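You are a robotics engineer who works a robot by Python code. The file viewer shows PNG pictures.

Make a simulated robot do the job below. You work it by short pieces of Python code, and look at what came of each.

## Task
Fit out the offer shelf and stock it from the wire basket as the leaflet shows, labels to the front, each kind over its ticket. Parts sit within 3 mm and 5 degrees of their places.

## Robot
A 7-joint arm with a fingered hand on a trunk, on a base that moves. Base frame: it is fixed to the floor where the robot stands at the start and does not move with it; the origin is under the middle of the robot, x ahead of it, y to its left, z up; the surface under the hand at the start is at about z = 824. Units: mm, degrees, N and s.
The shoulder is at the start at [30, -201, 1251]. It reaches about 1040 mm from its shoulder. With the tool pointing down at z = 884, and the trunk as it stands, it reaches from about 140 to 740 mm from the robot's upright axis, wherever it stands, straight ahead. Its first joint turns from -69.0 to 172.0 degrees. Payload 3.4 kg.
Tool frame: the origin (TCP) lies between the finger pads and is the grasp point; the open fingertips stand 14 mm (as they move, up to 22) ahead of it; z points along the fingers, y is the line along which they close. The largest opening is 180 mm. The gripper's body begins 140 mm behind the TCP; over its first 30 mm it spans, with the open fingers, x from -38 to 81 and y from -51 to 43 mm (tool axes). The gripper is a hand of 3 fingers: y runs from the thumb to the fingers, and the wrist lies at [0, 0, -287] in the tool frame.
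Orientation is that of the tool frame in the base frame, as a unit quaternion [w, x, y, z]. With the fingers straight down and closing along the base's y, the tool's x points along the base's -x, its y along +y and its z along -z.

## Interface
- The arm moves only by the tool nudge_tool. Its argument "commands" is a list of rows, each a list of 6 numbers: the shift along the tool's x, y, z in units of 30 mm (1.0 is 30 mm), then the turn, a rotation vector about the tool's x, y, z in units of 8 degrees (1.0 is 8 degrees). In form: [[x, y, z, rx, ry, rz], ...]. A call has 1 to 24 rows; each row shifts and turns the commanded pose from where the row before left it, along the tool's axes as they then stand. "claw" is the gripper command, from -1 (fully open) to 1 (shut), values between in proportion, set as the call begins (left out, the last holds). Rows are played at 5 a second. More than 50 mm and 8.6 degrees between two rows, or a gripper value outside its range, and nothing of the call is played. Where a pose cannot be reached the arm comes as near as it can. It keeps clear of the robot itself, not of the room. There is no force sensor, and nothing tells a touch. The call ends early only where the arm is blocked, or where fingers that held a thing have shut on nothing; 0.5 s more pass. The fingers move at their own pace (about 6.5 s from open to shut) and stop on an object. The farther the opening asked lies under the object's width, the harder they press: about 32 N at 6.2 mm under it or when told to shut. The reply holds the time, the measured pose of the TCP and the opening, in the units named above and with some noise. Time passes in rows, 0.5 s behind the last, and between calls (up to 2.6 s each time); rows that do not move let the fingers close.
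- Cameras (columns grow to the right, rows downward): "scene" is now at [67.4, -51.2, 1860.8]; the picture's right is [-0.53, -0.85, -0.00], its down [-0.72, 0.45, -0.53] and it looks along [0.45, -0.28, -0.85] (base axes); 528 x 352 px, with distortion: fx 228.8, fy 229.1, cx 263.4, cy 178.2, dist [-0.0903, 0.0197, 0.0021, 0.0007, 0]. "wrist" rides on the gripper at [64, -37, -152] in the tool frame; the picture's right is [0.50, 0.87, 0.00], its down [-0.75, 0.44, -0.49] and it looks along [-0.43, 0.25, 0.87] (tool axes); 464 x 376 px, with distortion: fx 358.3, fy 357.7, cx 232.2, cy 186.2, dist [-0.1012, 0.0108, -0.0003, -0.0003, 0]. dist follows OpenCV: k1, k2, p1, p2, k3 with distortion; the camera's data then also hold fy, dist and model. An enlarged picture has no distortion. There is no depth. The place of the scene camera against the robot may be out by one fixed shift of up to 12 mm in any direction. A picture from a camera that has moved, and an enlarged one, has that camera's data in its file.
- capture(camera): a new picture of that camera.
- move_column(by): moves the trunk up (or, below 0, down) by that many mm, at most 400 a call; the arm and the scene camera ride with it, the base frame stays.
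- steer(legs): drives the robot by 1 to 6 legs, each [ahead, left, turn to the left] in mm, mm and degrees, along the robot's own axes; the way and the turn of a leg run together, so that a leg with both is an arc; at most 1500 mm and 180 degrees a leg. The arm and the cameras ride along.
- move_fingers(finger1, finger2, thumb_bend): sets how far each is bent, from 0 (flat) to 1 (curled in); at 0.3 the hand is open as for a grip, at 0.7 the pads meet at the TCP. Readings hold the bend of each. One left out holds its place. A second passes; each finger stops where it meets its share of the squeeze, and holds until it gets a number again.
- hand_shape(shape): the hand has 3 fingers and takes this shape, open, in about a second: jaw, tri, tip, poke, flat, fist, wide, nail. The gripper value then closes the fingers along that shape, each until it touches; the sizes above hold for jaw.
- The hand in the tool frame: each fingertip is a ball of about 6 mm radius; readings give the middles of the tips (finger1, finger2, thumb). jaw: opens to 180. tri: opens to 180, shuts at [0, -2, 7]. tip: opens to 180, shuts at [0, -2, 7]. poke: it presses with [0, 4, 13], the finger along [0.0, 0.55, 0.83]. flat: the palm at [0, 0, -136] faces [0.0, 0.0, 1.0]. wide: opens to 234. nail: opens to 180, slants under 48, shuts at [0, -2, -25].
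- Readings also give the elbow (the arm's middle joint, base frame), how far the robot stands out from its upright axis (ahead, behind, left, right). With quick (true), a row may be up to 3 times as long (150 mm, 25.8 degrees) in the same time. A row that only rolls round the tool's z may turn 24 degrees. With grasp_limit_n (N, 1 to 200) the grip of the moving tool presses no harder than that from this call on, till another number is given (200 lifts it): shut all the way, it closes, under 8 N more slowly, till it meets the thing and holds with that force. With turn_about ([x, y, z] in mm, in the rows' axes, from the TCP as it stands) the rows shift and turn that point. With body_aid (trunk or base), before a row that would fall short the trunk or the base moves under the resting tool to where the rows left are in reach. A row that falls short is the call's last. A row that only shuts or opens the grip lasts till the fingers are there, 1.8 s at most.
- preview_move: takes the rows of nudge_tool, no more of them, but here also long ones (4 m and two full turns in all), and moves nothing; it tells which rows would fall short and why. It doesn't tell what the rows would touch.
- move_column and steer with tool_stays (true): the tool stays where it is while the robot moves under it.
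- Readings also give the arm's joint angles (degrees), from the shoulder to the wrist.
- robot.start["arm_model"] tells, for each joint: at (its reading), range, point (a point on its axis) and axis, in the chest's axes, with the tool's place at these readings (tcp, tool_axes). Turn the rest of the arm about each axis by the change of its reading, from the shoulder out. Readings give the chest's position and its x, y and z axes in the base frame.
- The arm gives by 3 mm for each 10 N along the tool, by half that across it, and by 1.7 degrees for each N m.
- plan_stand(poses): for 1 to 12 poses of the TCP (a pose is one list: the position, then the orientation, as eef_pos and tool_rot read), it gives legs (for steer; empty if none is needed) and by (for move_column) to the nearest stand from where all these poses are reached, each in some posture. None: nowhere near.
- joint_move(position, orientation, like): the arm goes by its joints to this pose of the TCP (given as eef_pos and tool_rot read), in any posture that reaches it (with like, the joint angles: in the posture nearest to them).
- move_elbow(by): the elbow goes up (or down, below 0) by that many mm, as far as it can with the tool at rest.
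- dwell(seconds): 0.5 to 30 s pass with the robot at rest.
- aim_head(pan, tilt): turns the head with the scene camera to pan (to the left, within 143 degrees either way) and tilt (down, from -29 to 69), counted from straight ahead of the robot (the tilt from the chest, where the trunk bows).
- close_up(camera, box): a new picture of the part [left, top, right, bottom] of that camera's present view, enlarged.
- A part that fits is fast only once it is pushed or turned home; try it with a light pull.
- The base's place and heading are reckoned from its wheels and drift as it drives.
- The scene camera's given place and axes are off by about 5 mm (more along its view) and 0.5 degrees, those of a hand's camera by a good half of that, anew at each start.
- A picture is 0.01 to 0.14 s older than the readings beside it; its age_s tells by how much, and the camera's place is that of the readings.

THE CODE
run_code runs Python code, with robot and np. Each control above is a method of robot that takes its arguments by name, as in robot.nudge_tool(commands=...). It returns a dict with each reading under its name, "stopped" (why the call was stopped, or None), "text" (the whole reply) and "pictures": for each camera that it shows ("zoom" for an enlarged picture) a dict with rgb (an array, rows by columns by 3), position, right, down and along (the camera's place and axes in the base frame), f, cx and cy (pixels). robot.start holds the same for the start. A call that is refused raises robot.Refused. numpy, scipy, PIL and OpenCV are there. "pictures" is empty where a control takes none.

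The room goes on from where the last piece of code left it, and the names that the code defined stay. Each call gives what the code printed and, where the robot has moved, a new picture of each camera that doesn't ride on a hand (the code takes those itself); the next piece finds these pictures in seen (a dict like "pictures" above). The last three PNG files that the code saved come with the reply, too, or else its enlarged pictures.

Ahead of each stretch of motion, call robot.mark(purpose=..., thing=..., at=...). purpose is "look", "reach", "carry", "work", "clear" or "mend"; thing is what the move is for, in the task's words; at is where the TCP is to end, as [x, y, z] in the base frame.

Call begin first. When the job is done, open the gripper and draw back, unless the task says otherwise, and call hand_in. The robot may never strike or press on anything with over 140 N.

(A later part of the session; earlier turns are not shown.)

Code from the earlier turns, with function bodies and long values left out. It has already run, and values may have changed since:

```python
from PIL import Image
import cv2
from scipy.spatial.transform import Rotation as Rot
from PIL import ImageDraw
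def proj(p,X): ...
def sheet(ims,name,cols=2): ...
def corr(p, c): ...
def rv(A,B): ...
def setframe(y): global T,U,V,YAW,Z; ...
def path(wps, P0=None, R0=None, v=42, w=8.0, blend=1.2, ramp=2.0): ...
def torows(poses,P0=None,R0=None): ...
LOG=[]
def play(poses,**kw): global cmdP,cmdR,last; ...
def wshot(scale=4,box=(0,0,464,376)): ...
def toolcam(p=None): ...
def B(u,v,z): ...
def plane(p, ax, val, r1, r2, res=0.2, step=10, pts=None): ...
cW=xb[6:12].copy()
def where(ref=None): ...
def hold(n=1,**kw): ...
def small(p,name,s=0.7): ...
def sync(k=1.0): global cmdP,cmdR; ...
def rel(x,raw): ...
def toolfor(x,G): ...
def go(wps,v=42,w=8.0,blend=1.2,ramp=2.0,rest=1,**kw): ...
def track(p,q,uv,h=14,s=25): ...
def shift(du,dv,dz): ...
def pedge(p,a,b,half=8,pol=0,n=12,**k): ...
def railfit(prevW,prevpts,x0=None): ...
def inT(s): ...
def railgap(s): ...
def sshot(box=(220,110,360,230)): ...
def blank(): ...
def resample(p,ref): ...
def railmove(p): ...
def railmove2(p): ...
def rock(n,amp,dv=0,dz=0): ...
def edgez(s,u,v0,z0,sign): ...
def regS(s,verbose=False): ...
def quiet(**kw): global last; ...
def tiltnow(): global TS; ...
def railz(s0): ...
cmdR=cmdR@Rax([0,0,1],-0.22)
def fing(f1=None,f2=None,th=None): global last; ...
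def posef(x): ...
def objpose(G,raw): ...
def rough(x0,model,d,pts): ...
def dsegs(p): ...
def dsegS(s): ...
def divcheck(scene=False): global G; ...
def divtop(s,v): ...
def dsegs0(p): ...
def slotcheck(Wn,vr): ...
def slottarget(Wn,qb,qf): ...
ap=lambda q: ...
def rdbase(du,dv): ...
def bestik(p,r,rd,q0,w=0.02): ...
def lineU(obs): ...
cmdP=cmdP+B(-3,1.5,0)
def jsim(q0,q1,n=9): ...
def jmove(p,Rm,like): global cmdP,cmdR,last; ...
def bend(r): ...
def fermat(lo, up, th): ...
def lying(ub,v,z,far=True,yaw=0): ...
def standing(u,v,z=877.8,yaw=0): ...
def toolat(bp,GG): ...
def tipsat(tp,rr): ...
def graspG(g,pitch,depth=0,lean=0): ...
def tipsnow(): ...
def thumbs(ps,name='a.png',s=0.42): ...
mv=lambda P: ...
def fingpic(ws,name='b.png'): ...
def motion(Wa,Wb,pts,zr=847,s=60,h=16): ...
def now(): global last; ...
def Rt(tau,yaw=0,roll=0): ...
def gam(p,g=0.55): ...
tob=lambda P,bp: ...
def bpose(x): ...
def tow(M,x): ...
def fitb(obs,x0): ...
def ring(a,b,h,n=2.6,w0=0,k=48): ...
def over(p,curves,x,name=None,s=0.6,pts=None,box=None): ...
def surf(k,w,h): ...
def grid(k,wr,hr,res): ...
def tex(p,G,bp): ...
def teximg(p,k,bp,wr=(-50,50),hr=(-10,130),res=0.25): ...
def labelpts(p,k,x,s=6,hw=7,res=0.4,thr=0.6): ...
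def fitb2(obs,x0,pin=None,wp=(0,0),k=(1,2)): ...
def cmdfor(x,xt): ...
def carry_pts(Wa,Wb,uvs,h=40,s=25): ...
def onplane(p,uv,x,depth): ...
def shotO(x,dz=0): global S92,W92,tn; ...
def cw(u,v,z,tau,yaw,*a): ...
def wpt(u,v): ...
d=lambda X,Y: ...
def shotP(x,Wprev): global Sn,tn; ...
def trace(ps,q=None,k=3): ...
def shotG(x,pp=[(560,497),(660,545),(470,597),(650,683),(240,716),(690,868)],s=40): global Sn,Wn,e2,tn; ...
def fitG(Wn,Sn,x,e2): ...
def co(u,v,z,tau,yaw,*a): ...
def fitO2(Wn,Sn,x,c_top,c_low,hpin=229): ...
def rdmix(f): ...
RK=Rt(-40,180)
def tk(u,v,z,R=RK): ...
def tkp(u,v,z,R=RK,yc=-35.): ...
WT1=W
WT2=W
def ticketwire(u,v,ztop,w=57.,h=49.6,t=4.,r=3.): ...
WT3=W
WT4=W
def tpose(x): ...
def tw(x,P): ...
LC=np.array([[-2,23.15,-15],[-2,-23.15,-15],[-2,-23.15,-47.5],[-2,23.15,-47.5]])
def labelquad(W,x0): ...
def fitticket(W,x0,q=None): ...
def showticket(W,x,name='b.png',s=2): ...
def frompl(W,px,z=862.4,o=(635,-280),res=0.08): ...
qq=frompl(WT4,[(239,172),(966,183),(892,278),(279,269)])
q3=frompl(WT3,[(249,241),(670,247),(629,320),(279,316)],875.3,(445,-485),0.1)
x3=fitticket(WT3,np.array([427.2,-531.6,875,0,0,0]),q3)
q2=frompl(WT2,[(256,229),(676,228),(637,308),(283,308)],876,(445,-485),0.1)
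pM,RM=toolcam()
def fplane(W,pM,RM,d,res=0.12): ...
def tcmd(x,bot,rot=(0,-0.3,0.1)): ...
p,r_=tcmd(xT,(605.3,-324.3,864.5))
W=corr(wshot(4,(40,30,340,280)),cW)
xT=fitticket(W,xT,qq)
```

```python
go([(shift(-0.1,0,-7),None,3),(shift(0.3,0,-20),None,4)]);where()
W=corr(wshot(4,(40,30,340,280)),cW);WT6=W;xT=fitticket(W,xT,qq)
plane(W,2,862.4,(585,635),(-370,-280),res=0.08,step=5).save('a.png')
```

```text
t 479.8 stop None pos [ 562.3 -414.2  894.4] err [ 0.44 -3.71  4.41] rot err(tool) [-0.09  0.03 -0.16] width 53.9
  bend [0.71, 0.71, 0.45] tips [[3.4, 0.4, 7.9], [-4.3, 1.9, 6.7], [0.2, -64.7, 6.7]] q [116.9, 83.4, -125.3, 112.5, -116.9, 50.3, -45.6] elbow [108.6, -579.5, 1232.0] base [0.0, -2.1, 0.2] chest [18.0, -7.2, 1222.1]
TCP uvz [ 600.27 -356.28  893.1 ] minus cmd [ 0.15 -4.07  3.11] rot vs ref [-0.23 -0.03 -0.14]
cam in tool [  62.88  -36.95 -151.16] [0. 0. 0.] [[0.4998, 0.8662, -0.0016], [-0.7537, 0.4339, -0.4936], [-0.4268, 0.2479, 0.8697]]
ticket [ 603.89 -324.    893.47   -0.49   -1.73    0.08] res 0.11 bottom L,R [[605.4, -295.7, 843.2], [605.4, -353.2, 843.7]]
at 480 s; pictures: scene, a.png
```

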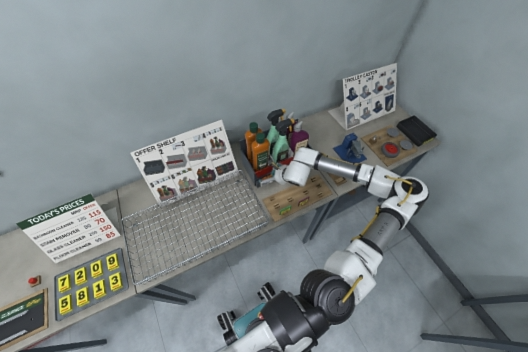

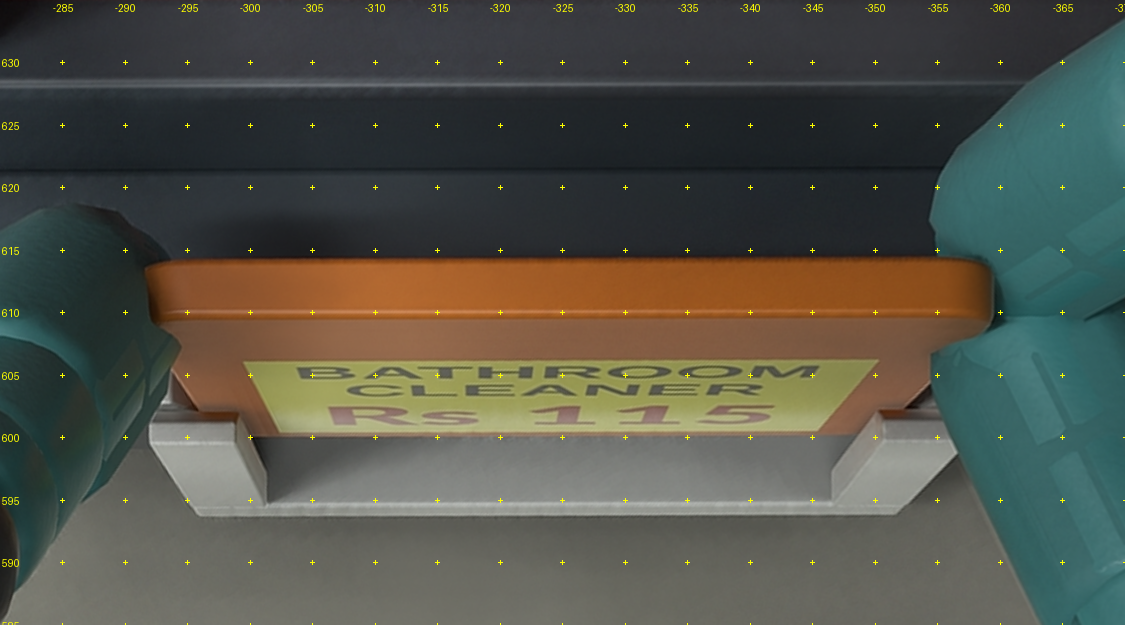

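```python
go([(shift(0.6,0,-14.8),None,4)]);where()
W=corr(wshot(4,(40,30,340,280)),cW);WT7=W;xT=fitticket(W,xT,qq)
print(np.round(np.array([a[0] if isinstance(a,tuple) else a for a in carry_pts(WT6,WT7,qq,25,15)])[:,:2]-qq,2))
plane(W,2,862.4,(585,635),(-370,-280),res=0.08,step=5).save('a.png')
```

```text
t 481.2 stop None pos [ 562.2 -414.5  882. ] err [-0.26 -3.95  6.81] rot err(tool) [-0.01  0.13 -0.01] width 53.8
  bend [0.7, 0.71, 0.45] tips [[3.4, 0.4, 7.9], [-2.5, 2.1, 6.1], [0.2, -64.7, 6.7]] q [115.2, 83.0, -125.7, 112.0, -118.3, 48.5, -44.3] elbow [109.6, -579.7, 1227.9] base [0.1, -2.1, 0.2] chest [17.7, -7.1, 1222.2]
TCP uvz [ 599.63 -356.68  880.66] minus cmd [-1.09 -4.47  5.47] rot vs ref [-0.17  0.25  0.09]
cam in tool [  61.97  -36.81 -151.65] [0. 0. 0.] [[0.4985, 0.8669, -0.0034], [-0.756, 0.4326, -0.4913], [-0.4245, 0.2475, 0.871]]
ticket [ 603.77 -325.34  879.74    1.19   -1.5     0.3 ] res 0.36 bottom L,R [[604.9, -295.6, 830.4], [605.2, -353.0, 829.2]]
Traceback (most recent call last):
  File "code214", line 3, in <module>
    print(np.round(np.array([a[0] if isinstance(a,tuple) else a for a in carry_pts(WT6,WT7,qq,25,15)])[:,:2]-qq,2))
                   ~~~~~~~~~~~~~~~~~~~~~~~~~~~~~~~~~~~~~~~~~~~~~~~~~~~~~~~~~~~~~~~~~~~~~~~~~~~~~~~~~~~^^^^^^
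IndexError: too many indices for array: array is 1-dimensional, but 2 were indexed
at 481 s; pictures: scene, 3496_zoom.png, 3497_zoom.png, 3498_zoom.png
```

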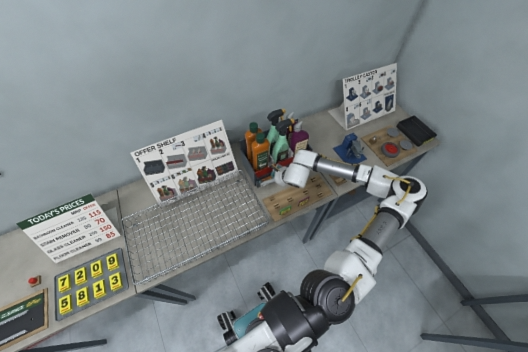

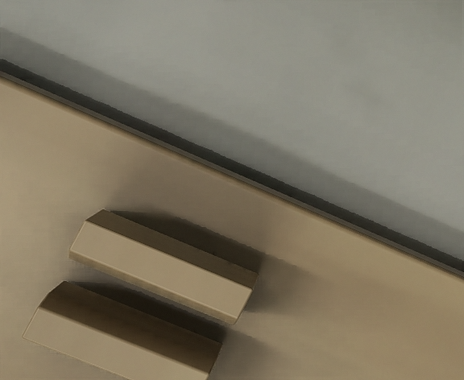

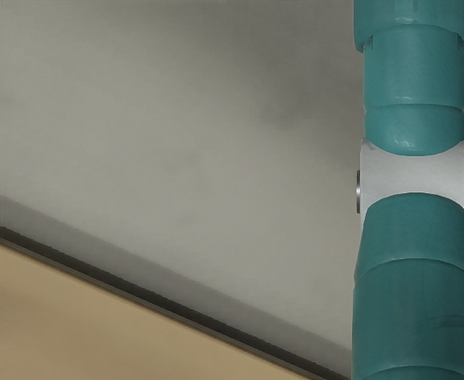

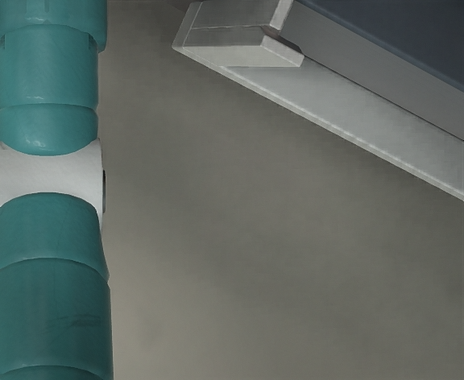

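```python
sheet([plane(Wk,2,862.4,(590,620),(-370,-280),res=0.08,step=5) for Wk in (WT6,WT7)],'a.png',1)
sheet([plane(Wk,0,603,(815,890),(-362,-286),res=0.14,step=10) for Wk in (WT6,WT7)],'b.png',2)
S=sshot((250,145,338,204));plane(S,0,603,(815,890),(-470,-280),res=0.18,step=10).save('c.png')
```

```text
at 481 s; pictures: a.png, b.png, c.png
```

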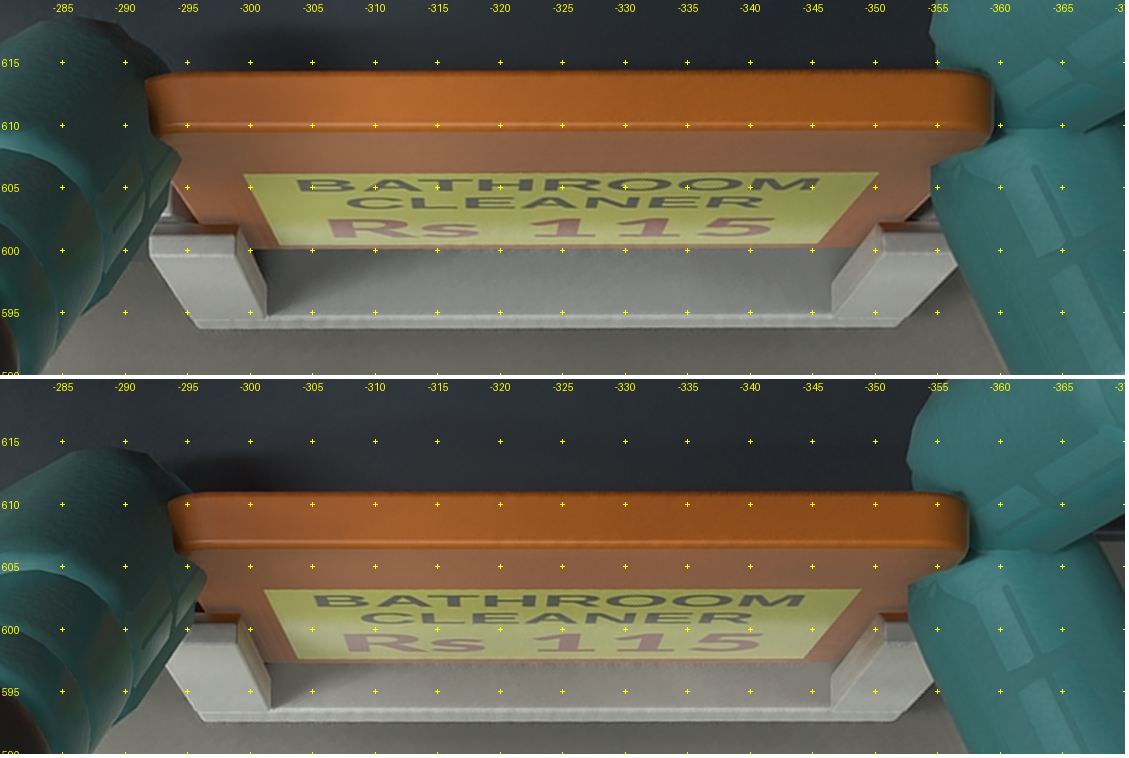

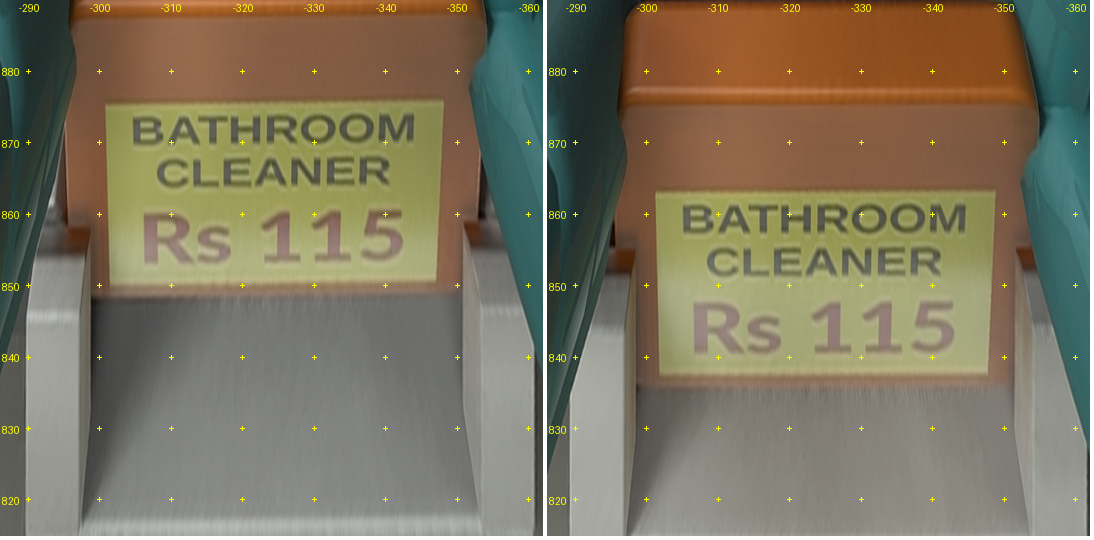

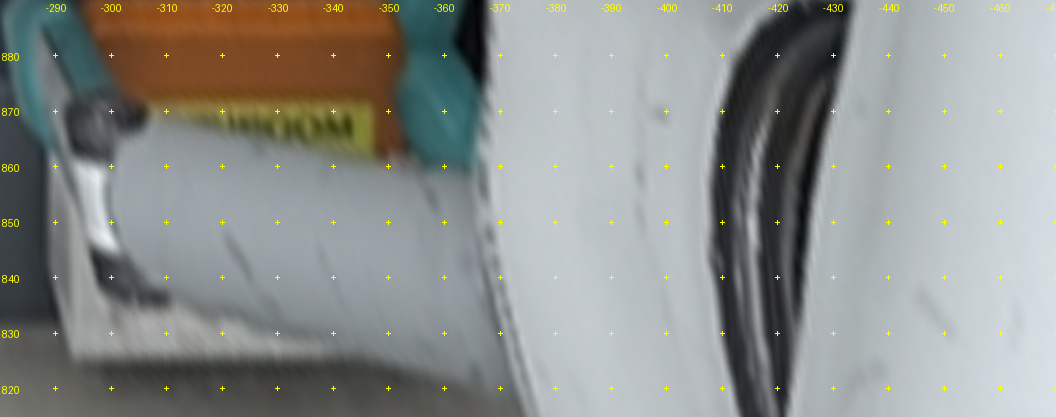

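```python
for i,(p,r,d) in enumerate(LOG):
    if d['time_s']<140 or d['time_s']>476: print(i,d['time_s'],(p@T).round(1),((np.array(d['eef_pos'])-p)@T).round(1),d['width'],d['stopped'])
blank()
```

```text
0 2.9 [ 491.  -404.9 1060. ] [-3.3  0.1  2.2] 39.7 None
1 4.8 [ 518.  -433.3  960. ] [-1.9  1.3  2.1] 40.1 None
2 6.4 [ 515.8 -430.7  870. ] [ 0.6  0.1 -0.8] 23.4 None
3 8.0 [ 515.8 -430.7  870. ] [ 0.3  0.3 -0.9] 2.7 None
4 10.7 [ 630.2 -430.7  988. ] [ 1.4  2.5 -0.1] 2.8 None
5 12.3 [ 631.5 -429.   959.1] [-0.2  0.2  2.4] 2.8 None
6 14.1 [ 632.2 -428.7  914.6] [ 0.4 -0.5 13.3] 4.0 None
7 15.7 [ 631.7 -428.8  934.1] [ 0.6 -0.1 -3.6] 3.2 None
8 16.9 [ 631.7 -428.8  938.6] [ 1.8  0.  -7.6] 3.2 None
9 17.7 [ 631.7 -428.8  929.6] [ 1.1 -0.2  0.5] 3.5 None
10 19.2 [ 631.7 -428.8  929.6] [0.1 1.1 1.2] 29.7 None
11 21.3 [ 630.8 -316.   936. ] [0.8 1.1 0.7] 30.5 None
12 24.3 [ 630.8 -316.   936. ] [ 0.7  1.6 -0.1] 6.7 None
13 25.9 [ 630.8 -315.7  916. ] [ 1.1  1.2 17.8] 7.8 None
14 30.4 [ 630.8 -322.7  926. ] [1.6 5.8 8.9] 7.3 None
15 33.4 [ 630.8 -317.7  926. ] [0.1 2.6 8.1] 7.8 None
16 34.6 [ 639.8 -317.7  926. ] [-6.3  2.8  7. ] 7.2 None
17 35.8 [ 621.8 -317.7  926. ] [7.9 2.1 7.9] 8.9 None
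18 36.8 [ 630.8 -316.   934.5] [0.6 0.3 1.7] 7.9 None
19 38.8 [ 630.8 -316.   934.5] [0.7 0.5 3.2] 30.8 None
20 41.7 [ 631. -548.  896.] [1.5 0.2 0.7] 30.8 None
21 43.6 [ 631. -548.  896.] [ 1.1  0.7 -0.7] 3.9 None
22 44.9 [ 631. -546.  910.] [  1.4  -1.8 -12.6] 3.4 None
23 48.7 [ 631. -546.  908.] [ 0.3 -2.2 -6.8] 2.4 None
24 99.9 [ 630. -546.  901.] [ 2.6  0.1 -0.2] 2.1 None
25 104.7 [ 630.  -546.   900.4] [2.7 0.1 0.4] 2.1 None
26 109.6 [ 630.  -546.   899.8] [2.7 0.1 1. ] 2.1 None
27 111.2 [ 630.  -546.   899.8] [ 0.7 -0.6  2.4] 27.5 None
28 113.0 [ 630.6 -428.   957. ] [-0.2  0.7  2.4] 27.4 None
29 129.1 [ 630.6 -431.   909. ] [2.  1.2 3.1] 27.4 None
30 131.0 [ 630.6 -431.   909. ] [0.9 0.3 1.4] 3.2 None
31 133.0 [ 630.6 -431.   928. ] [  0.    0.4 -13.8] 2.3 None
32 135.4 [ 630.6 -431.   892. ] [ 2.3  1.4 18.6] 5.2 None
147 476.8 [ 602.  -354.3  915.9] [ 2.1 -4.   4.5] 54.2 None
148 477.8 [ 599.8 -352.2  910. ] [ 2.2 -4.5  4.8] 54.2 None
149 479.8 [ 600.1 -352.2  890. ] [ 0.8 -3.6  4.4] 53.9 None
150 481.2 [ 600.7 -352.2  875.2] [ 0.1 -4.   6.8] 53.8 None
at 481 s; pictures: n.png
```

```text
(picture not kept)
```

```python
for i,(p,r,d) in enumerate(LOG):
    if 135<d['time_s']<300: print(i,d['time_s'],(p@T).round(1),((np.array(d['eef_pos'])-p)@T).round(1),d['width'],d['stopped'])
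blank()
```

```text
32 135.4 [ 630.6 -431.   892. ] [ 2.3  1.4 18.6] 5.2 None
33 140.5 [ 630.6 -431.   909. ] [ 1.1 -0.5  3.3] 5.0 None
34 145.5 [ 630.6 -431.   909. ] [ 1.2 -0.2  3.3] 4.9 None
35 147.1 [ 630.6 -431.   909. ] [0.3 1.2 2.9] 15.4 None
36 148.6 [ 630.6 -431.   909. ] [0.7 1.3 1.4] 3.6 None
37 150.0 [ 630.6 -431.   909. ] [0.7 1.1 3.1] 17.5 None
38 152.1 [ 630.6 -431.   909. ] [0.6 0.3 2.4] 4.8 None
39 166.2 [ 630.6 -431.   909. ] [-0.8  1.9  3.4] 27.5 None
40 168.4 [ 630.8 -318.   930. ] [0.9 1.1 3.3] 28.5 None
41 171.1 [ 630.8 -318.   930. ] [1.1 0.6 2.8] 3.6 None
42 172.9 [ 630.8 -319.   911. ] [-0.3  1.6  4. ] 4.1 None
43 173.6 [ 630.8 -319.   907. ] [-0.2  1.8  7.6] 4.2 None
44 174.8 [ 630.8 -319.   917.3] [1.  1.1 3. ] 4.1 None
45 176.5 [ 631.1 -319.3  899.8] [ 0.7  1.9 15.1] 5.0 None
46 177.7 [ 631.1 -319.3  915. ] [-0.4  2.4  2.8] 4.8 None
47 178.6 [ 631.1 -319.3  911. ] [0.8 1.1 5. ] 4.8 None
48 180.8 [ 631.1 -319.3  911. ] [1.  1.9 1.3] 29.8 None
49 183.6 [ 474.8 -348.2  879. ] [-0.8 -0.5  0.7] 29.9 None
50 190.1 [ 694. -376.  990.] [ 0.9  0.1 -0.6] 5.0 None
51 191.2 [ 705.2 -377.1  984.7] [-0.3 -0.5  1.7] 5.0 None
52 192.9 [ 705.3 -376.6  966.7] [ 1.1 -0.3  0.8] 5.1 None
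53 195.4 [ 704.6 -376.8  930.2] [-0.6 -1.2  1.6] 5.0 None
54 196.6 [ 704.6 -376.8  925.2] [ 0.1 -5.5  1.2] 7.5 None
55 197.4 [ 704.6 -376.8  925.2] [ 0.8 -0.8  0.8] 29.1 None
56 201.7 [ 473.2 -513.5  876. ] [-0.3  0.8 -1. ] 28.1 None
57 203.5 [ 473.2 -513.5  876. ] [-0.4  0.8 -1.3] 4.9 None
58 208.5 [ 696. -484.  985.] [ 1.6 -1.5  2.3] 4.9 None
59 209.7 [ 708.  -482.4  978.3] [-2.2  1.1 -0.8] 4.9 None
60 210.7 [ 711.1 -484.   978.3] [-3.   2.8  0.2] 4.9 None
61 212.6 [ 711.6 -484.3  960.3] [-2.5  1.2 -0.6] 4.9 None
62 214.5 [ 712.4 -484.3  921.8] [-3.8  1.5  2.9] 5.3 None
63 215.9 [ 712.4 -484.3  921.8] [-3.5  1.1  1. ] 29.7 None
64 219.0 [ 520. -440. 1080.] [ 2.4 -2.4 -0.3] 29.5 None
65 226.3 [ 585.7 -165.6  894.4] [-0.4 -2.3 -1.5] 71.4 None
66 229.0 [ 586.2 -163.6  855.4] [-0.7 -3.   2. ] 68.3 None
67 232.8 [ 579.2 -164.1  856.4] [-0.7 -2.3 -0.6] 64.0 None
68 236.1 [ 579.2 -164.1  986.4] [ 0.2 -1.1  0.9] 48.6 None
69 238.6 [560.9 125.5 895.3] [ 0.5 -0.5  2.5] 48.7 None
70 241.1 [562.4 125.8 847.8] [ 1.  -3.2  0.4] 81.7 None
71 243.7 [562.4 125.8 862.8] [ 1.1 -1.9  0.6] 62.2 None
72 245.0 [562.4 125.8 852.3] [ 2.  -0.5  1.1] 61.2 None
73 248.0 [558.6 120.6 853.2] [ 1.  -0.4  1.5] 80.7 None
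74 252.5 [558.6 120.6 868.2] [ 1.  -1.4 -0.8] 63.1 None
75 253.9 [558.6 120.6 854.2] [ 1.3 -0.7 -0.3] 62.6 None
76 260.6 [558.6 120.6 869.2] [-0.5 -1.7  0.1] 63.6 None
77 262.3 [570.  111.5 856.5] [-0.7 -1.7  2.5] 63.4 None
78 265.1 [570.  120.5 854.5] [ 0.2 -1.9 -1.1] 106.1 None
79 266.5 [565.  118.  854.5] [ 0.6 -1.4 -0.6] 80.3 None
80 269.9 [565.  126.  854.5] [ 0.4 -1.3 -1.4] 70.5 None
81 275.3 [607.5 115.5 855. ] [-1.3 -1.6 -0.5] 52.1 None
82 277.7 [607.5 115.5 855. ] [-0.9  0.3 -1.2] 31.3 None
83 281.2 [562. 126. 982.] [-0.8 -1.6 -2.2] 30.4 None
84 284.1 [ 548.  100. 1090.] [ 2.  -0.2 -0.9] 30.0 None
85 289.3 [ 660. -413. 1142.] [-0.9 -1.1  2.2] 29.8 None
86 291.8 [ 740.5 -411.2 1077.4] [-1.3 -0.5  2.2] 29.5 None
87 293.0 [ 741.8 -410.5 1067.4] [ 0.2 -0.4  6.5] 29.4 None
88 293.6 [ 740.8 -410.5 1070.4] [-0.9 -1.3  4.3] 29.4 None
89 296.7 [ 680.8 -409.5 1078.4] [ 2.  -0.5  1.7] 31.1 None
at 481 s; pictures: n.png
```

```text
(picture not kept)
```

```python
robot.mark(purpose='work',thing='bathroom cleaner ticket',at=[float(x) for x in shift(0.6,0.4,-2.5)])
play([(shift(0.6,0.4,-2.5),cmdR)]*2);where()
W=corr(wshot(4,(40,30,340,280)),cW);WT8=W
sheet([plane(Wk,2,862.4,(590,620),(-370,-280),res=0.08,step=5) for Wk in (WT7,WT8)],'a.png',1)
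```

```text
t 482.2 stop None pos [ 564.5 -412.7  878.7] err [ 1.4  -2.49  6.01] rot err(tool) [ 0.25  0.24 -0.05] width 49.3
  bend [0.72, 0.73, 0.46] tips [[3.7, -5.1, 7.3], [5.1, 2.7, 5.0], [0.4, -62.4, 6.5]] q [114.7, 82.6, -125.7, 111.5, -118.4, 47.6, -44.2] elbow [111.8, -575.8, 1232.4] base [0.0, -2.1, 0.2] chest [18.7, -6.6, 1220.6]
TCP uvz [ 603.19 -354.43  877.27] minus cmd [ 1.87 -2.62  4.58] rot vs ref [0.18 0.23 0.07]
cam in tool [  63.43  -36.76 -150.67] [0. 0. 0.] [[0.4981, 0.8671, -0.0011], [-0.755, 0.4332, -0.4922], [-0.4263, 0.246, 0.8704]]
at 482 s; pictures: scene, a.png
```

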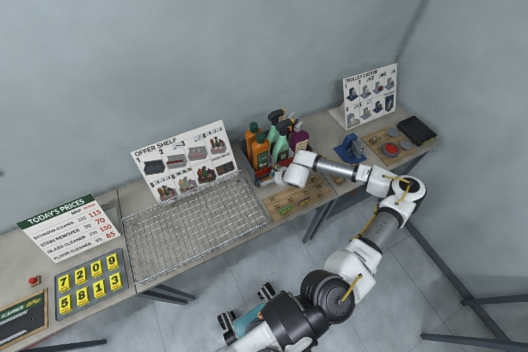

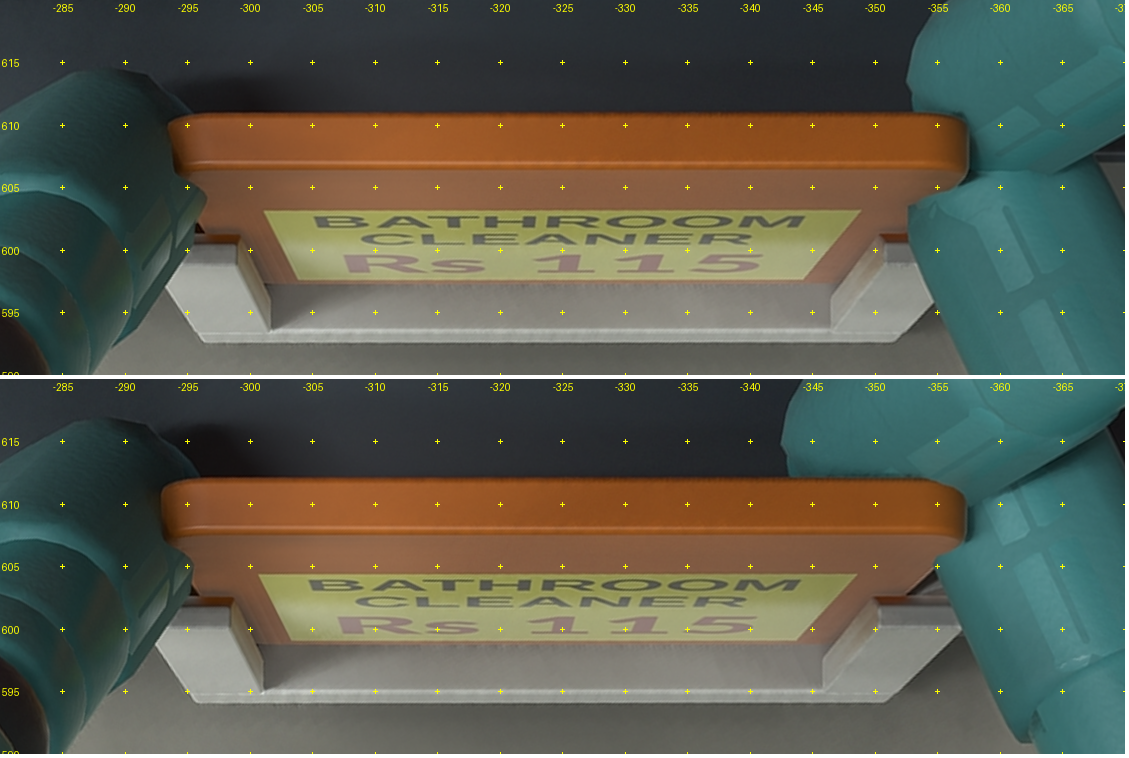

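```python
robot.mark(purpose='clear',thing='bathroom cleaner ticket',at=[float(x) for x in shift(-25,-4,35)])
fing(0.695,0.695,bend(74));where()
W=corr(wshot(4,(40,30,340,280)),cW);WT9=W
sheet([plane(Wk,2,862.4,(590,625),(-375,-275),res=0.09,step=5) for Wk in (WT8,WT9)],'a.png',1)
```

```text
t 483.3 stop None pos [ 564.8 -415.8  877.5] err [ 1.7  -5.59  4.81] rot err(tool) [-0.26  0.14  0.02] width 60.6
  bend [0.7, 0.71, 0.39] tips [[7.7, -1.5, 9.2], [-4.6, 3.1, 6.3], [0.3, -76.7, 6.6]] q [114.8, 82.6, -125.8, 111.7, -118.9, 48.1, -43.9] elbow [111.8, -575.8, 1232.4] base [0.0, -2.1, 0.2] chest [17.7, -7.3, 1220.6]
TCP uvz [ 600.75 -357.16  876.75] minus cmd [-0.57 -5.35  4.06] rot vs ref [-0.27  0.19 -0.13]
cam in tool [  61.04  -37.26 -153.09] [0. 0. 0.] [[0.5023, 0.8647, -0.0004], [-0.7533, 0.4373, -0.491], [-0.4244, 0.247, 0.8712]]
at 483 s; pictures: scene, a.png
```

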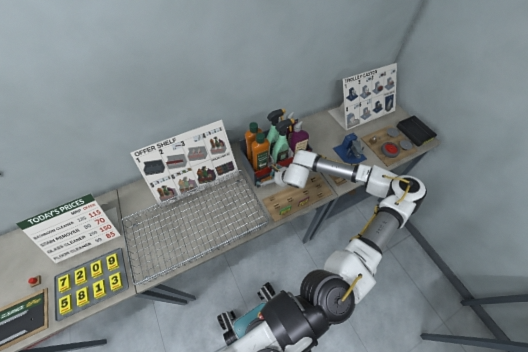

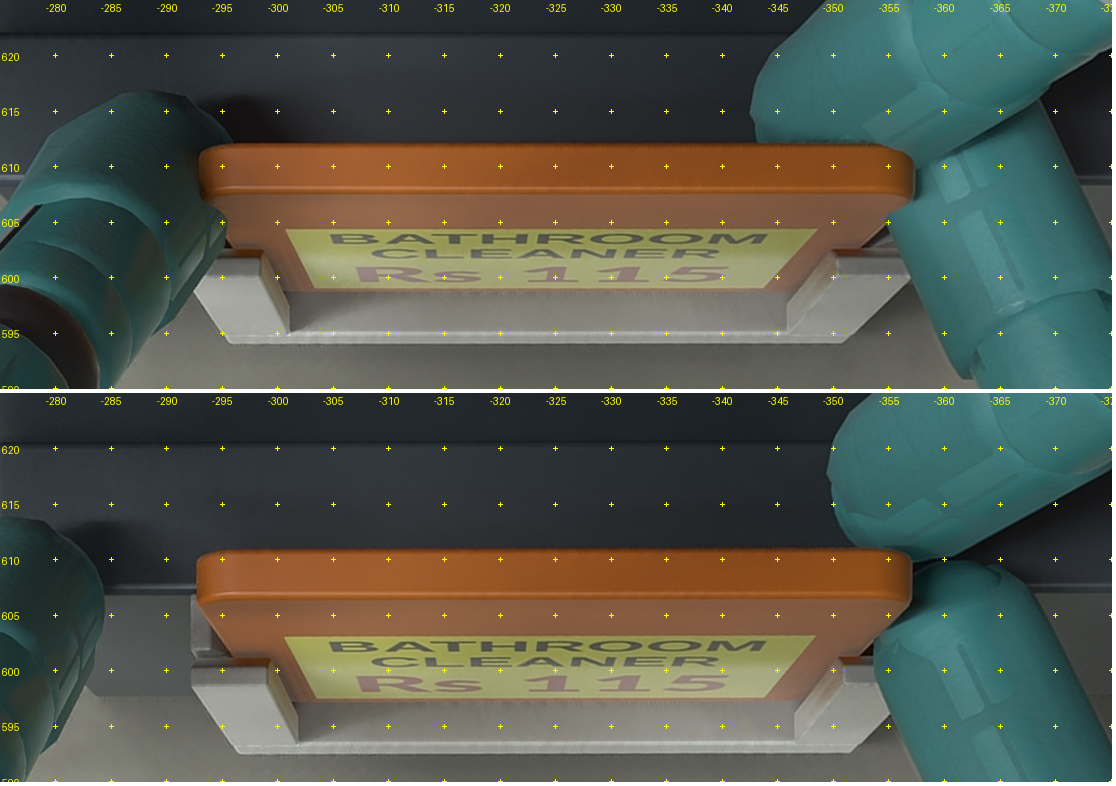

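```python
tgt=B(424.4,-362.5,903)
ps=path([(shift(0.5,-5.5,4),None,4),(shift(-2,-6,32),None,12),(tgt+B(40,0,14),RK,38),(tgt,RK,25)])
print(len(ps),robot.preview_move(commands=torows(ps))['text'][:200]);trace(ps,k=1)
play(ps[:6])
robot.mark(purpose='reach',thing='glass cleaner ticket',at=[float(x) for x in B(424.4,-361.7,870)])
play(ps[6:]+[ps[-1]]);where()
W=corr(wshot(4),cW);WG1=W;small(W,'a.png',0.5)
tp=tipsnow();print(tp,W['position']@T)
sheet([plane(W,2,875.3,(405,445),(-385,-280),res=0.1,step=5),plane(W,2,tp[:,2].mean(),(405,445),(-385,-280),res=0.1,step=5,pts=[(a[0],a[1],6) for a in tp])],'b.png',1)
```

```text
12 every row is in reach
fingertips at the last pose, as now bent (base frame): [[399.0, -406.0, 906.0], [387.0, -410.0, 900.0], [399.0, -331.0, 902.0]]
[ 601. -353.  873.] [ 114.   82. -126.  111. -119.   47.  -44.] 0.0 [ 172. -565. 1230.] [ 434. -356. 1107.]
[ 602. -355.  875.] [ 114.   83. -126.  111. -118.   47.  -45.] 0.0 [ 170. -566. 1230.] [ 435. -358. 1109.]
[ 601. -357.  881.] [ 115.   83. -126.  111. -117.   47.  -46.] 0.0 [ 166. -567. 1229.] [ 434. -360. 1115.]
[ 601. -358.  890.] [ 116.   84. -125.  111. -116.   49.  -47.] 0.0 [ 162. -568. 1229.] [ 434. -361. 1123.]
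[ 593. -358.  899.] [ 117.   86. -125.  113. -116.   50.  -48.] 0.0 [ 151. -571. 1225.] [ 425. -361. 1132.]
[ 573. -359.  906.] [ 118.   90. -124.  117. -118.   52.  -48.] 0.0 [ 128. -576. 1216.] [ 402. -361. 1137.]
[ 541. -360.  910.] [ 118.   96. -123.  123. -120.   55.  -48.] 0.0 [  91. -581. 1199.] [ 366. -362. 1138.]
[ 506. -361.  913.] [ 117.  103. -121.  129. -122.   57.  -49.] 0.0 [  47. -581. 1181.] [ 327. -362. 1137.]
[ 474. -362.  913.] [ 116.  109. -119.  134. -124.   58.  -51.] 0.0 [   6. -576. 1166.] [ 292. -362. 1135.]
[ 447. -362.  910.] [ 115.  115. -118.  138. -125.   57.  -53.] 0.0 [ -30. -568. 1155.] [ 262. -362. 1130.]
[ 430. -362.  905.] [ 113.  118. -118.  139. -126.   57.  -54.] 0.0 [ -51. -562. 1151.] [ 245. -362. 1125.]
[ 424. -362.  903.] [ 113.  119. -118.  140. -126.   56.  -55.] 0.0 [ -58. -559. 1150.] [ 240. -362. 1123.]
t 485.0 stop None pos [ 535.2 -418.7  911.2] err [ 1.24 -4.48  5.25] rot err(tool) [-0.14 -0.03  0.38] width 65.1
  bend [0.69, 0.69, 0.39] tips [[8.0, 3.3, 6.9], [-8.0, 4.6, 6.9], [-0.5, -75.1, 8.3]] q [117.4, 89.9, -122.0, 117.5, -117.3, 54.0, -47.9] elbow [66.0, -587.6, 1215.1] base [0.1, -2.1, 0.2] chest [17.1, -6.2, 1221.2]
t 487.2 stop None pos [ 385.6 -408.2  907.8] err [-0.4  -5.06  4.8 ] rot err(tool) [-0.05 -0.08 -0.15] width 65.1
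  bend [0.69, 0.69, 0.39] tips [[8.0, 3.3, 6.9], [-8.0, 4.6, 6.9], [-0.5, -75.1, 8.3]] q [112.7, 119.1, -116.3, 140.5, -125.0, 57.8, -54.8] elbow [-115.0, -553.4, 1154.0] base [-0.1, -2.1, 0.2] chest [15.9, -6.8, 1220.7]
TCP uvz [ 423.99 -367.81  906.6 ] minus cmd [-0.41 -5.31  3.6 ] rot vs ref [-0.18 -0.18 -0.08]
cam in tool [  63.14  -37.01 -151.22] [0. 0. 0.] [[0.499, 0.8666, -0.001], [-0.7538, 0.4334, -0.494], [-0.4276, 0.2471, 0.8696]]
[[ 434.55 -371.12  906.43]
 [ 422.26 -372.44  896.19]
 [ 428.99 -292.74  899.65]] [ 372.46 -329.15 1064.41]
at 487 s; pictures: scene, a.png, b.png
```

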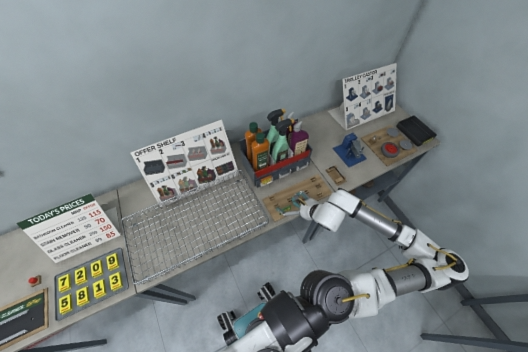

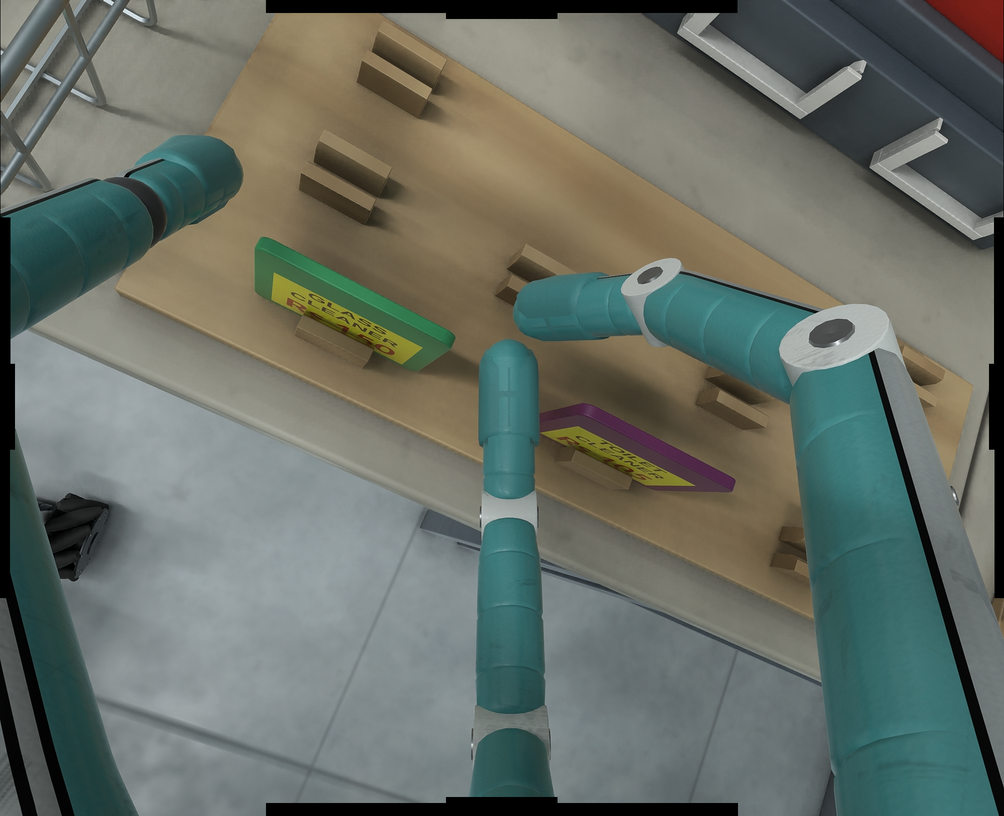

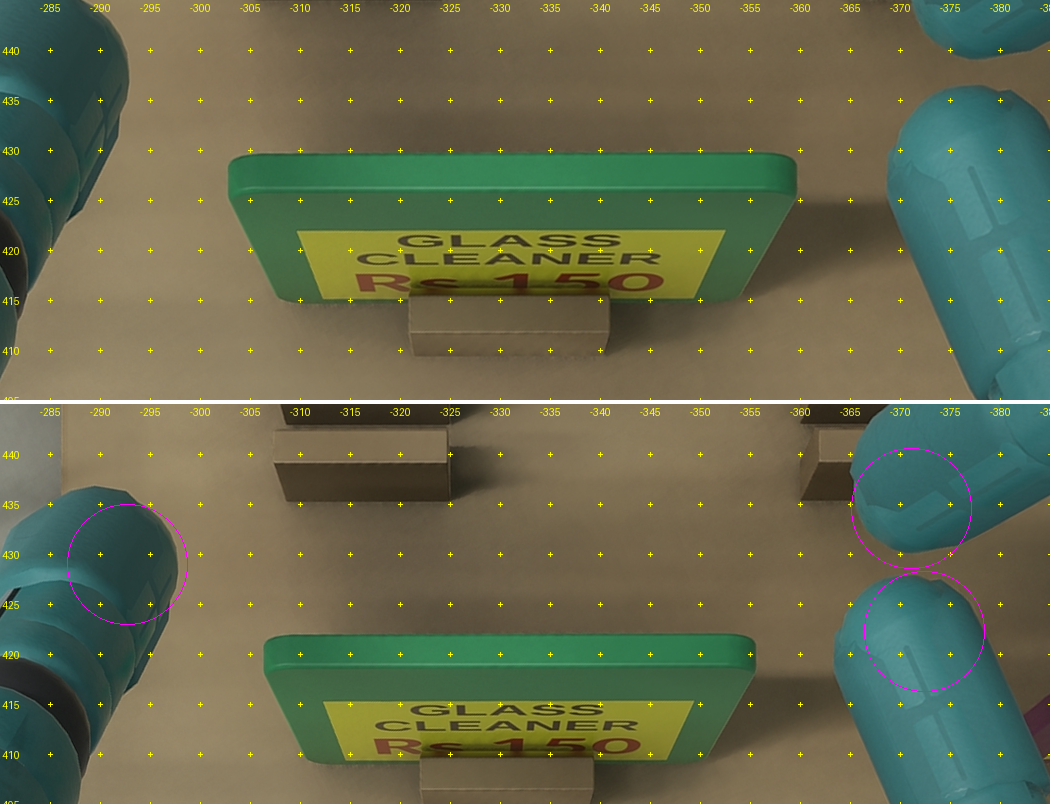

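```python
qg=frompl(WG1,[(297,231),(726,230),(694,298),(323,299)],875.3,(445,-280),0.1)
xg=fitticket(WG1,np.array([428.5,-331,875,0,0,0]),qg);print(xg[:3]-WG1['position']@T)
q1=frompl(WT1,[(243,301),(777,299),(737,386),(276,387)],876,(445,-490),0.08);x1=fitticket(WT1,np.array([428.5,-531,875,0,0,0]),q1);print(x1[:3]-WT1['position']@T)
S=sshot((250,145,338,204));SO=S
sheet([plane(S,0,603,(815,895),(-470,-280),res=0.18,step=10),plane(S,2,832,(585,650),(-470,-280),res=0.18,step=10)],'c.png',1)
plane(WG1,0,600.7,(815,880),(-480,-385),res=0.1,step=5).save('a.png')
```

```text
ticket [ 427.86 -331.25  875.65    0.08    0.03    0.14] res 0.06 bottom L,R [[427.8, -302.4, 825.7], [427.9, -359.9, 825.6]]
[  55.4    -2.1  -188.76]
ticket [ 427.24 -530.96  875.27    0.04    0.03    0.16] res 0.08 bottom L,R [[427.1, -502.2, 825.3], [427.3, -559.7, 825.2]]
[  56.46   -2.65 -189.04]
at 487 s; pictures: c.png, a.png
```

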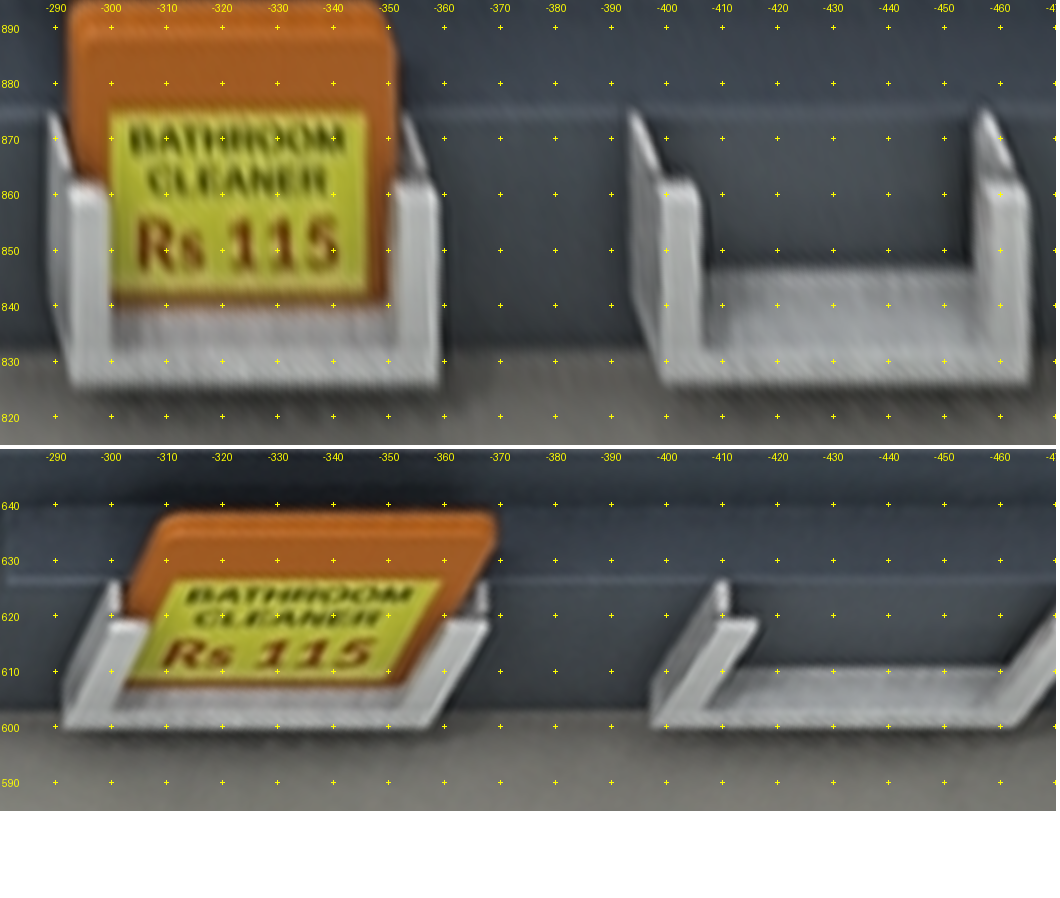

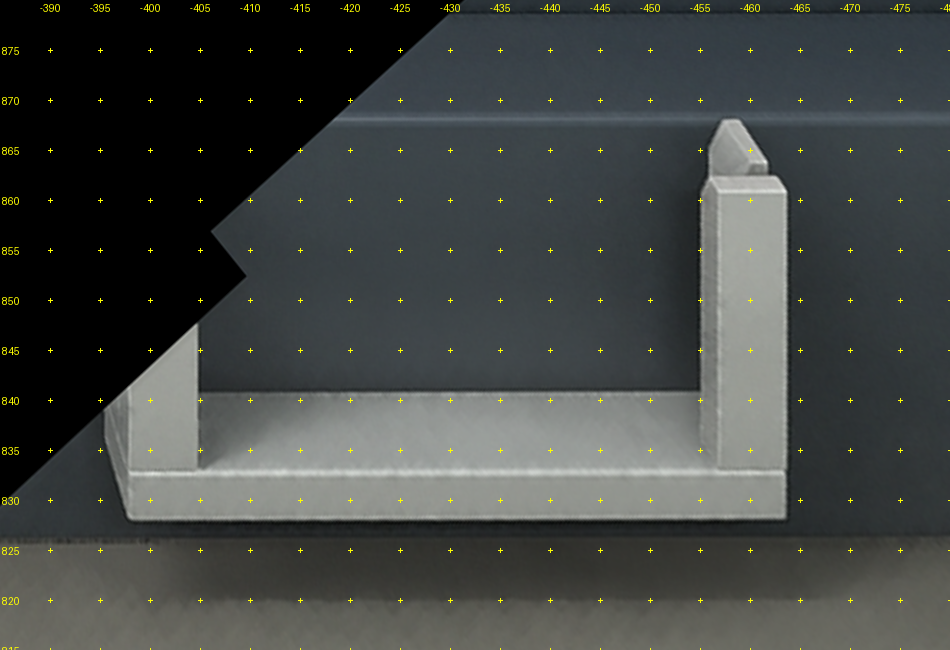

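```python
go([(shift(-0.9,2.7,-34.6),None)],v=12);where()
W=corr(wshot(4,(60,40,330,260)),cW);WG2=W
def autofit(Wa,xa,Wb,xb,rng=(5,5)):
    # label of picture a, warped to the guess in picture b, is searched there; then the edge fit
    ca=proj(Wa,tw(xa,LC)@T.T).astype(np.float32);cb=proj(Wb,tw(xb,LC)@T.T).astype(np.float32)
    im=cv2.warpPerspective(Wa['rgb'],cv2.getPerspectiveTransform(ca,cb),Wb['rgb'].shape[1::-1])
    x0,y0=(cb.min(0)-8).astype(int);x1,y1=(cb.max(0)+8).astype(int)
    m=np.zeros(im.shape[:2],np.uint8);cv2.fillConvexPoly(m,cb.astype(np.int32),1);m=cv2.dilate(m,np.ones((13,13)))
    def g(a): a=a[...,1].astype(np.float32);return cv2.GaussianBlur(a,(0,0),2)-cv2.GaussianBlur(a,(0,0),8)
    s=50;sc=cv2.matchTemplate(g(Wb['rgb'])[y0-s:y1+s,x0-s:x1+s],(g(im)*m)[y0:y1,x0:x1],cv2.TM_CCORR)
    k=np.unravel_index(np.argmax(sc),sc.shape);return fitticket(Wb,xb,cb+[k[1]-s,k[0]-s])
xg2=autofit(WG1,xg,W,xg);rel=xg2[:3]-W['position']@T;print(rel)
tp=tipsnow()
plane(W,2,875.3,(405,445),(-385,-280),res=0.1,step=5).save('a.png');showticket(W,xg2)
if np.all(abs(rel-[56.5,-5,-155.4])<[1.0,1.6,1.5]):
    hold(5,claw=1,grasp_limit_n=10);where()
    W=corr(wshot(4,(60,40,330,260)),cW);WG3=W;xg3=autofit(WG2,xg2,W,xg2);print(xg3[:3]-W['position']@T);showticket(W,xg3)
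```

```text
t 488.6 stop None pos [ 387.5 -406.4  870.9] err [ 2.13 -6.03  2.5 ] rot err(tool) [-0.05 -0.08 -0.15] width 65.1
  bend [0.69, 0.69, 0.39] tips [[8.0, 3.3, 6.9], [-8.0, 4.6, 6.9], [-0.5, -75.1, 8.3]] q [112.9, 117.9, -123.1, 139.3, -131.8, 53.9, -51.4] elbow [-107.1, -554.3, 1145.6] base [0.0, -2.1, 0.2] chest [15.5, -6.6, 1219.5]
TCP uvz [ 423.65 -364.95  869.6 ] minus cmd [ 0.15 -5.15  1.2 ] rot vs ref [-0.14 -0.07 -0.16]
cam in tool [  61.18  -37.87 -152.6 ] [0. 0. 0.] [[0.5001, 0.866, -0.0014], [-0.7541, 0.4349, -0.4923], [-0.4256, 0.2471, 0.8705]]
ticket [ 426.47 -331.04  874.39    0.08   -0.05    0.25] res 0.02 bottom L,R [[426.4, -302.2, 824.4], [426.6, -359.7, 824.4]]
[  54.7    -4.73 -152.92]
at 489 s; pictures: scene, a.png, b.png
```

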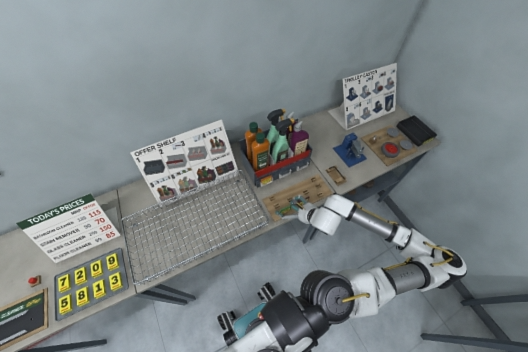

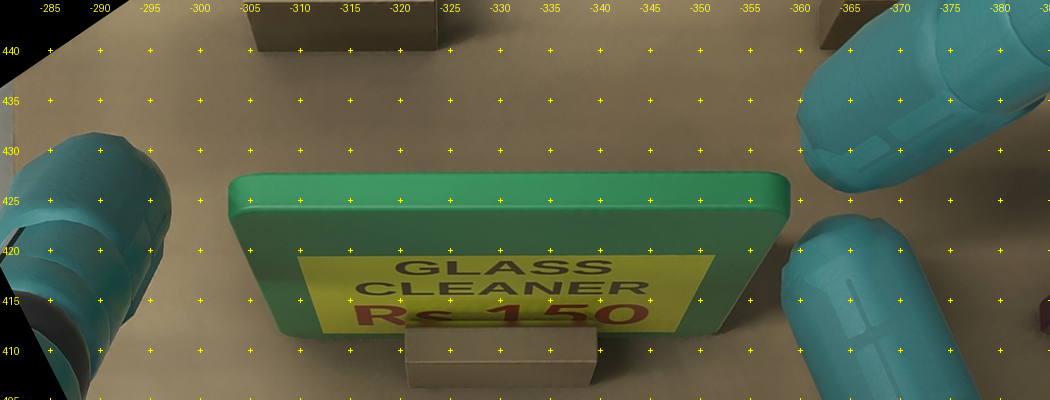

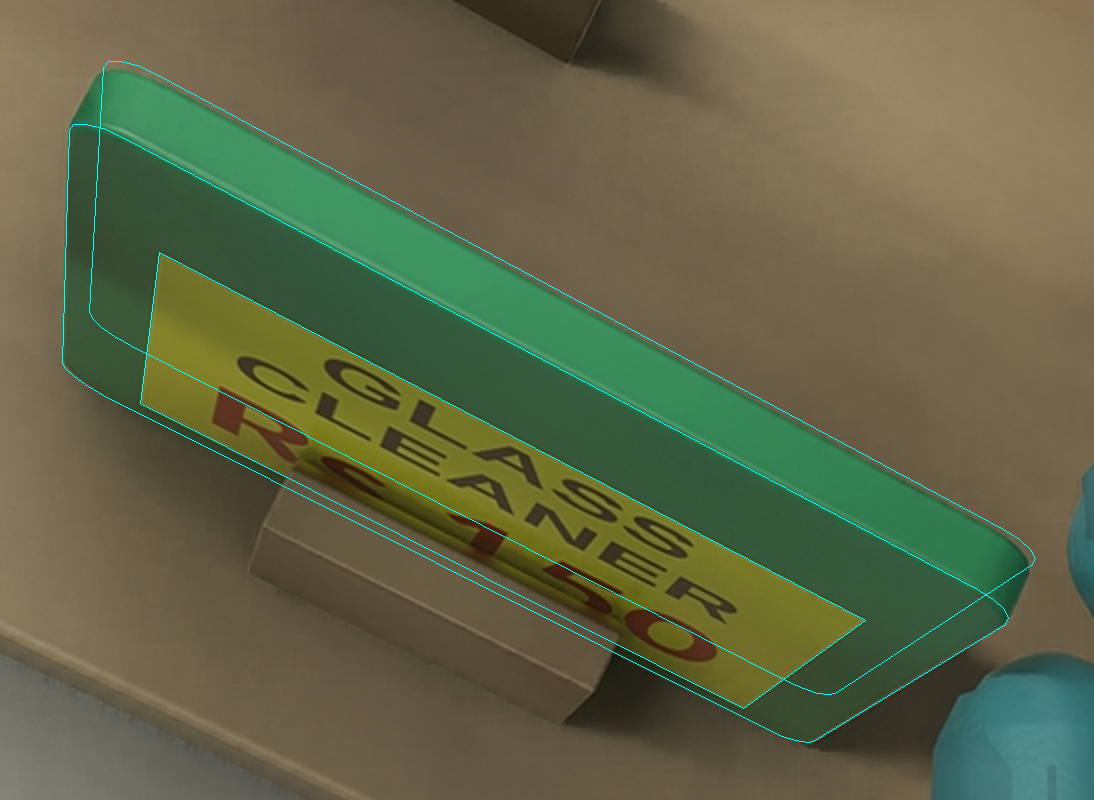

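```python
p=shift(-1.7,0.2,1.3)
play([(p,cmdR)]*6,claw=1,grasp_limit_n=10);where()
W=corr(wshot(4,(60,40,330,260)),cW);WG3=W;xg3=autofit(WG2,xg2,W,np.r_[W['position']@T+[56.4,-5.8,-154.5],0,0,0]);print(xg3[:3]-W['position']@T)
plane(W,2,875.3,(405,445),(-385,-280),res=0.1,step=5).save('a.png')
```

```text
t 490.1 stop None pos [ 384.9 -405.6  873.5] err [ 1.2 -5.6  3.8] rot err(tool) [-0.05 -0.08 -0.15] width 53.6
  bend [0.71, 0.71, 0.45] tips [[4.0, -0.3, 7.6], [-4.3, 1.7, 8.2], [-0.3, -63.6, 7.1]] q [113.3, 118.6, -123.2, 139.6, -131.4, 54.3, -52.1] elbow [-106.0, -552.9, 1144.7] base [0.0, -2.1, 0.2] chest [15.4, -7.4, 1221.0]
TCP uvz [ 421.9  -364.88  871.68] minus cmd [ 0.1  -5.28  1.98] rot vs ref [-0.22 -0.13 -0.13]
cam in tool [  61.72  -37.59 -151.49] [0. 0. 0.] [[0.4996, 0.8663, -0.0021], [-0.7538, 0.4337, -0.4936], [-0.4268, 0.2482, 0.8696]]
ticket [ 425.76 -332.93  876.16   -0.38   -1.73   -1.32] res 0.05 bottom L,R [[427.9, -304.5, 826.0], [426.6, -362.0, 826.4]]
[  55.52   -6.87 -153.25]
at 490 s; pictures: scene, a.png
```

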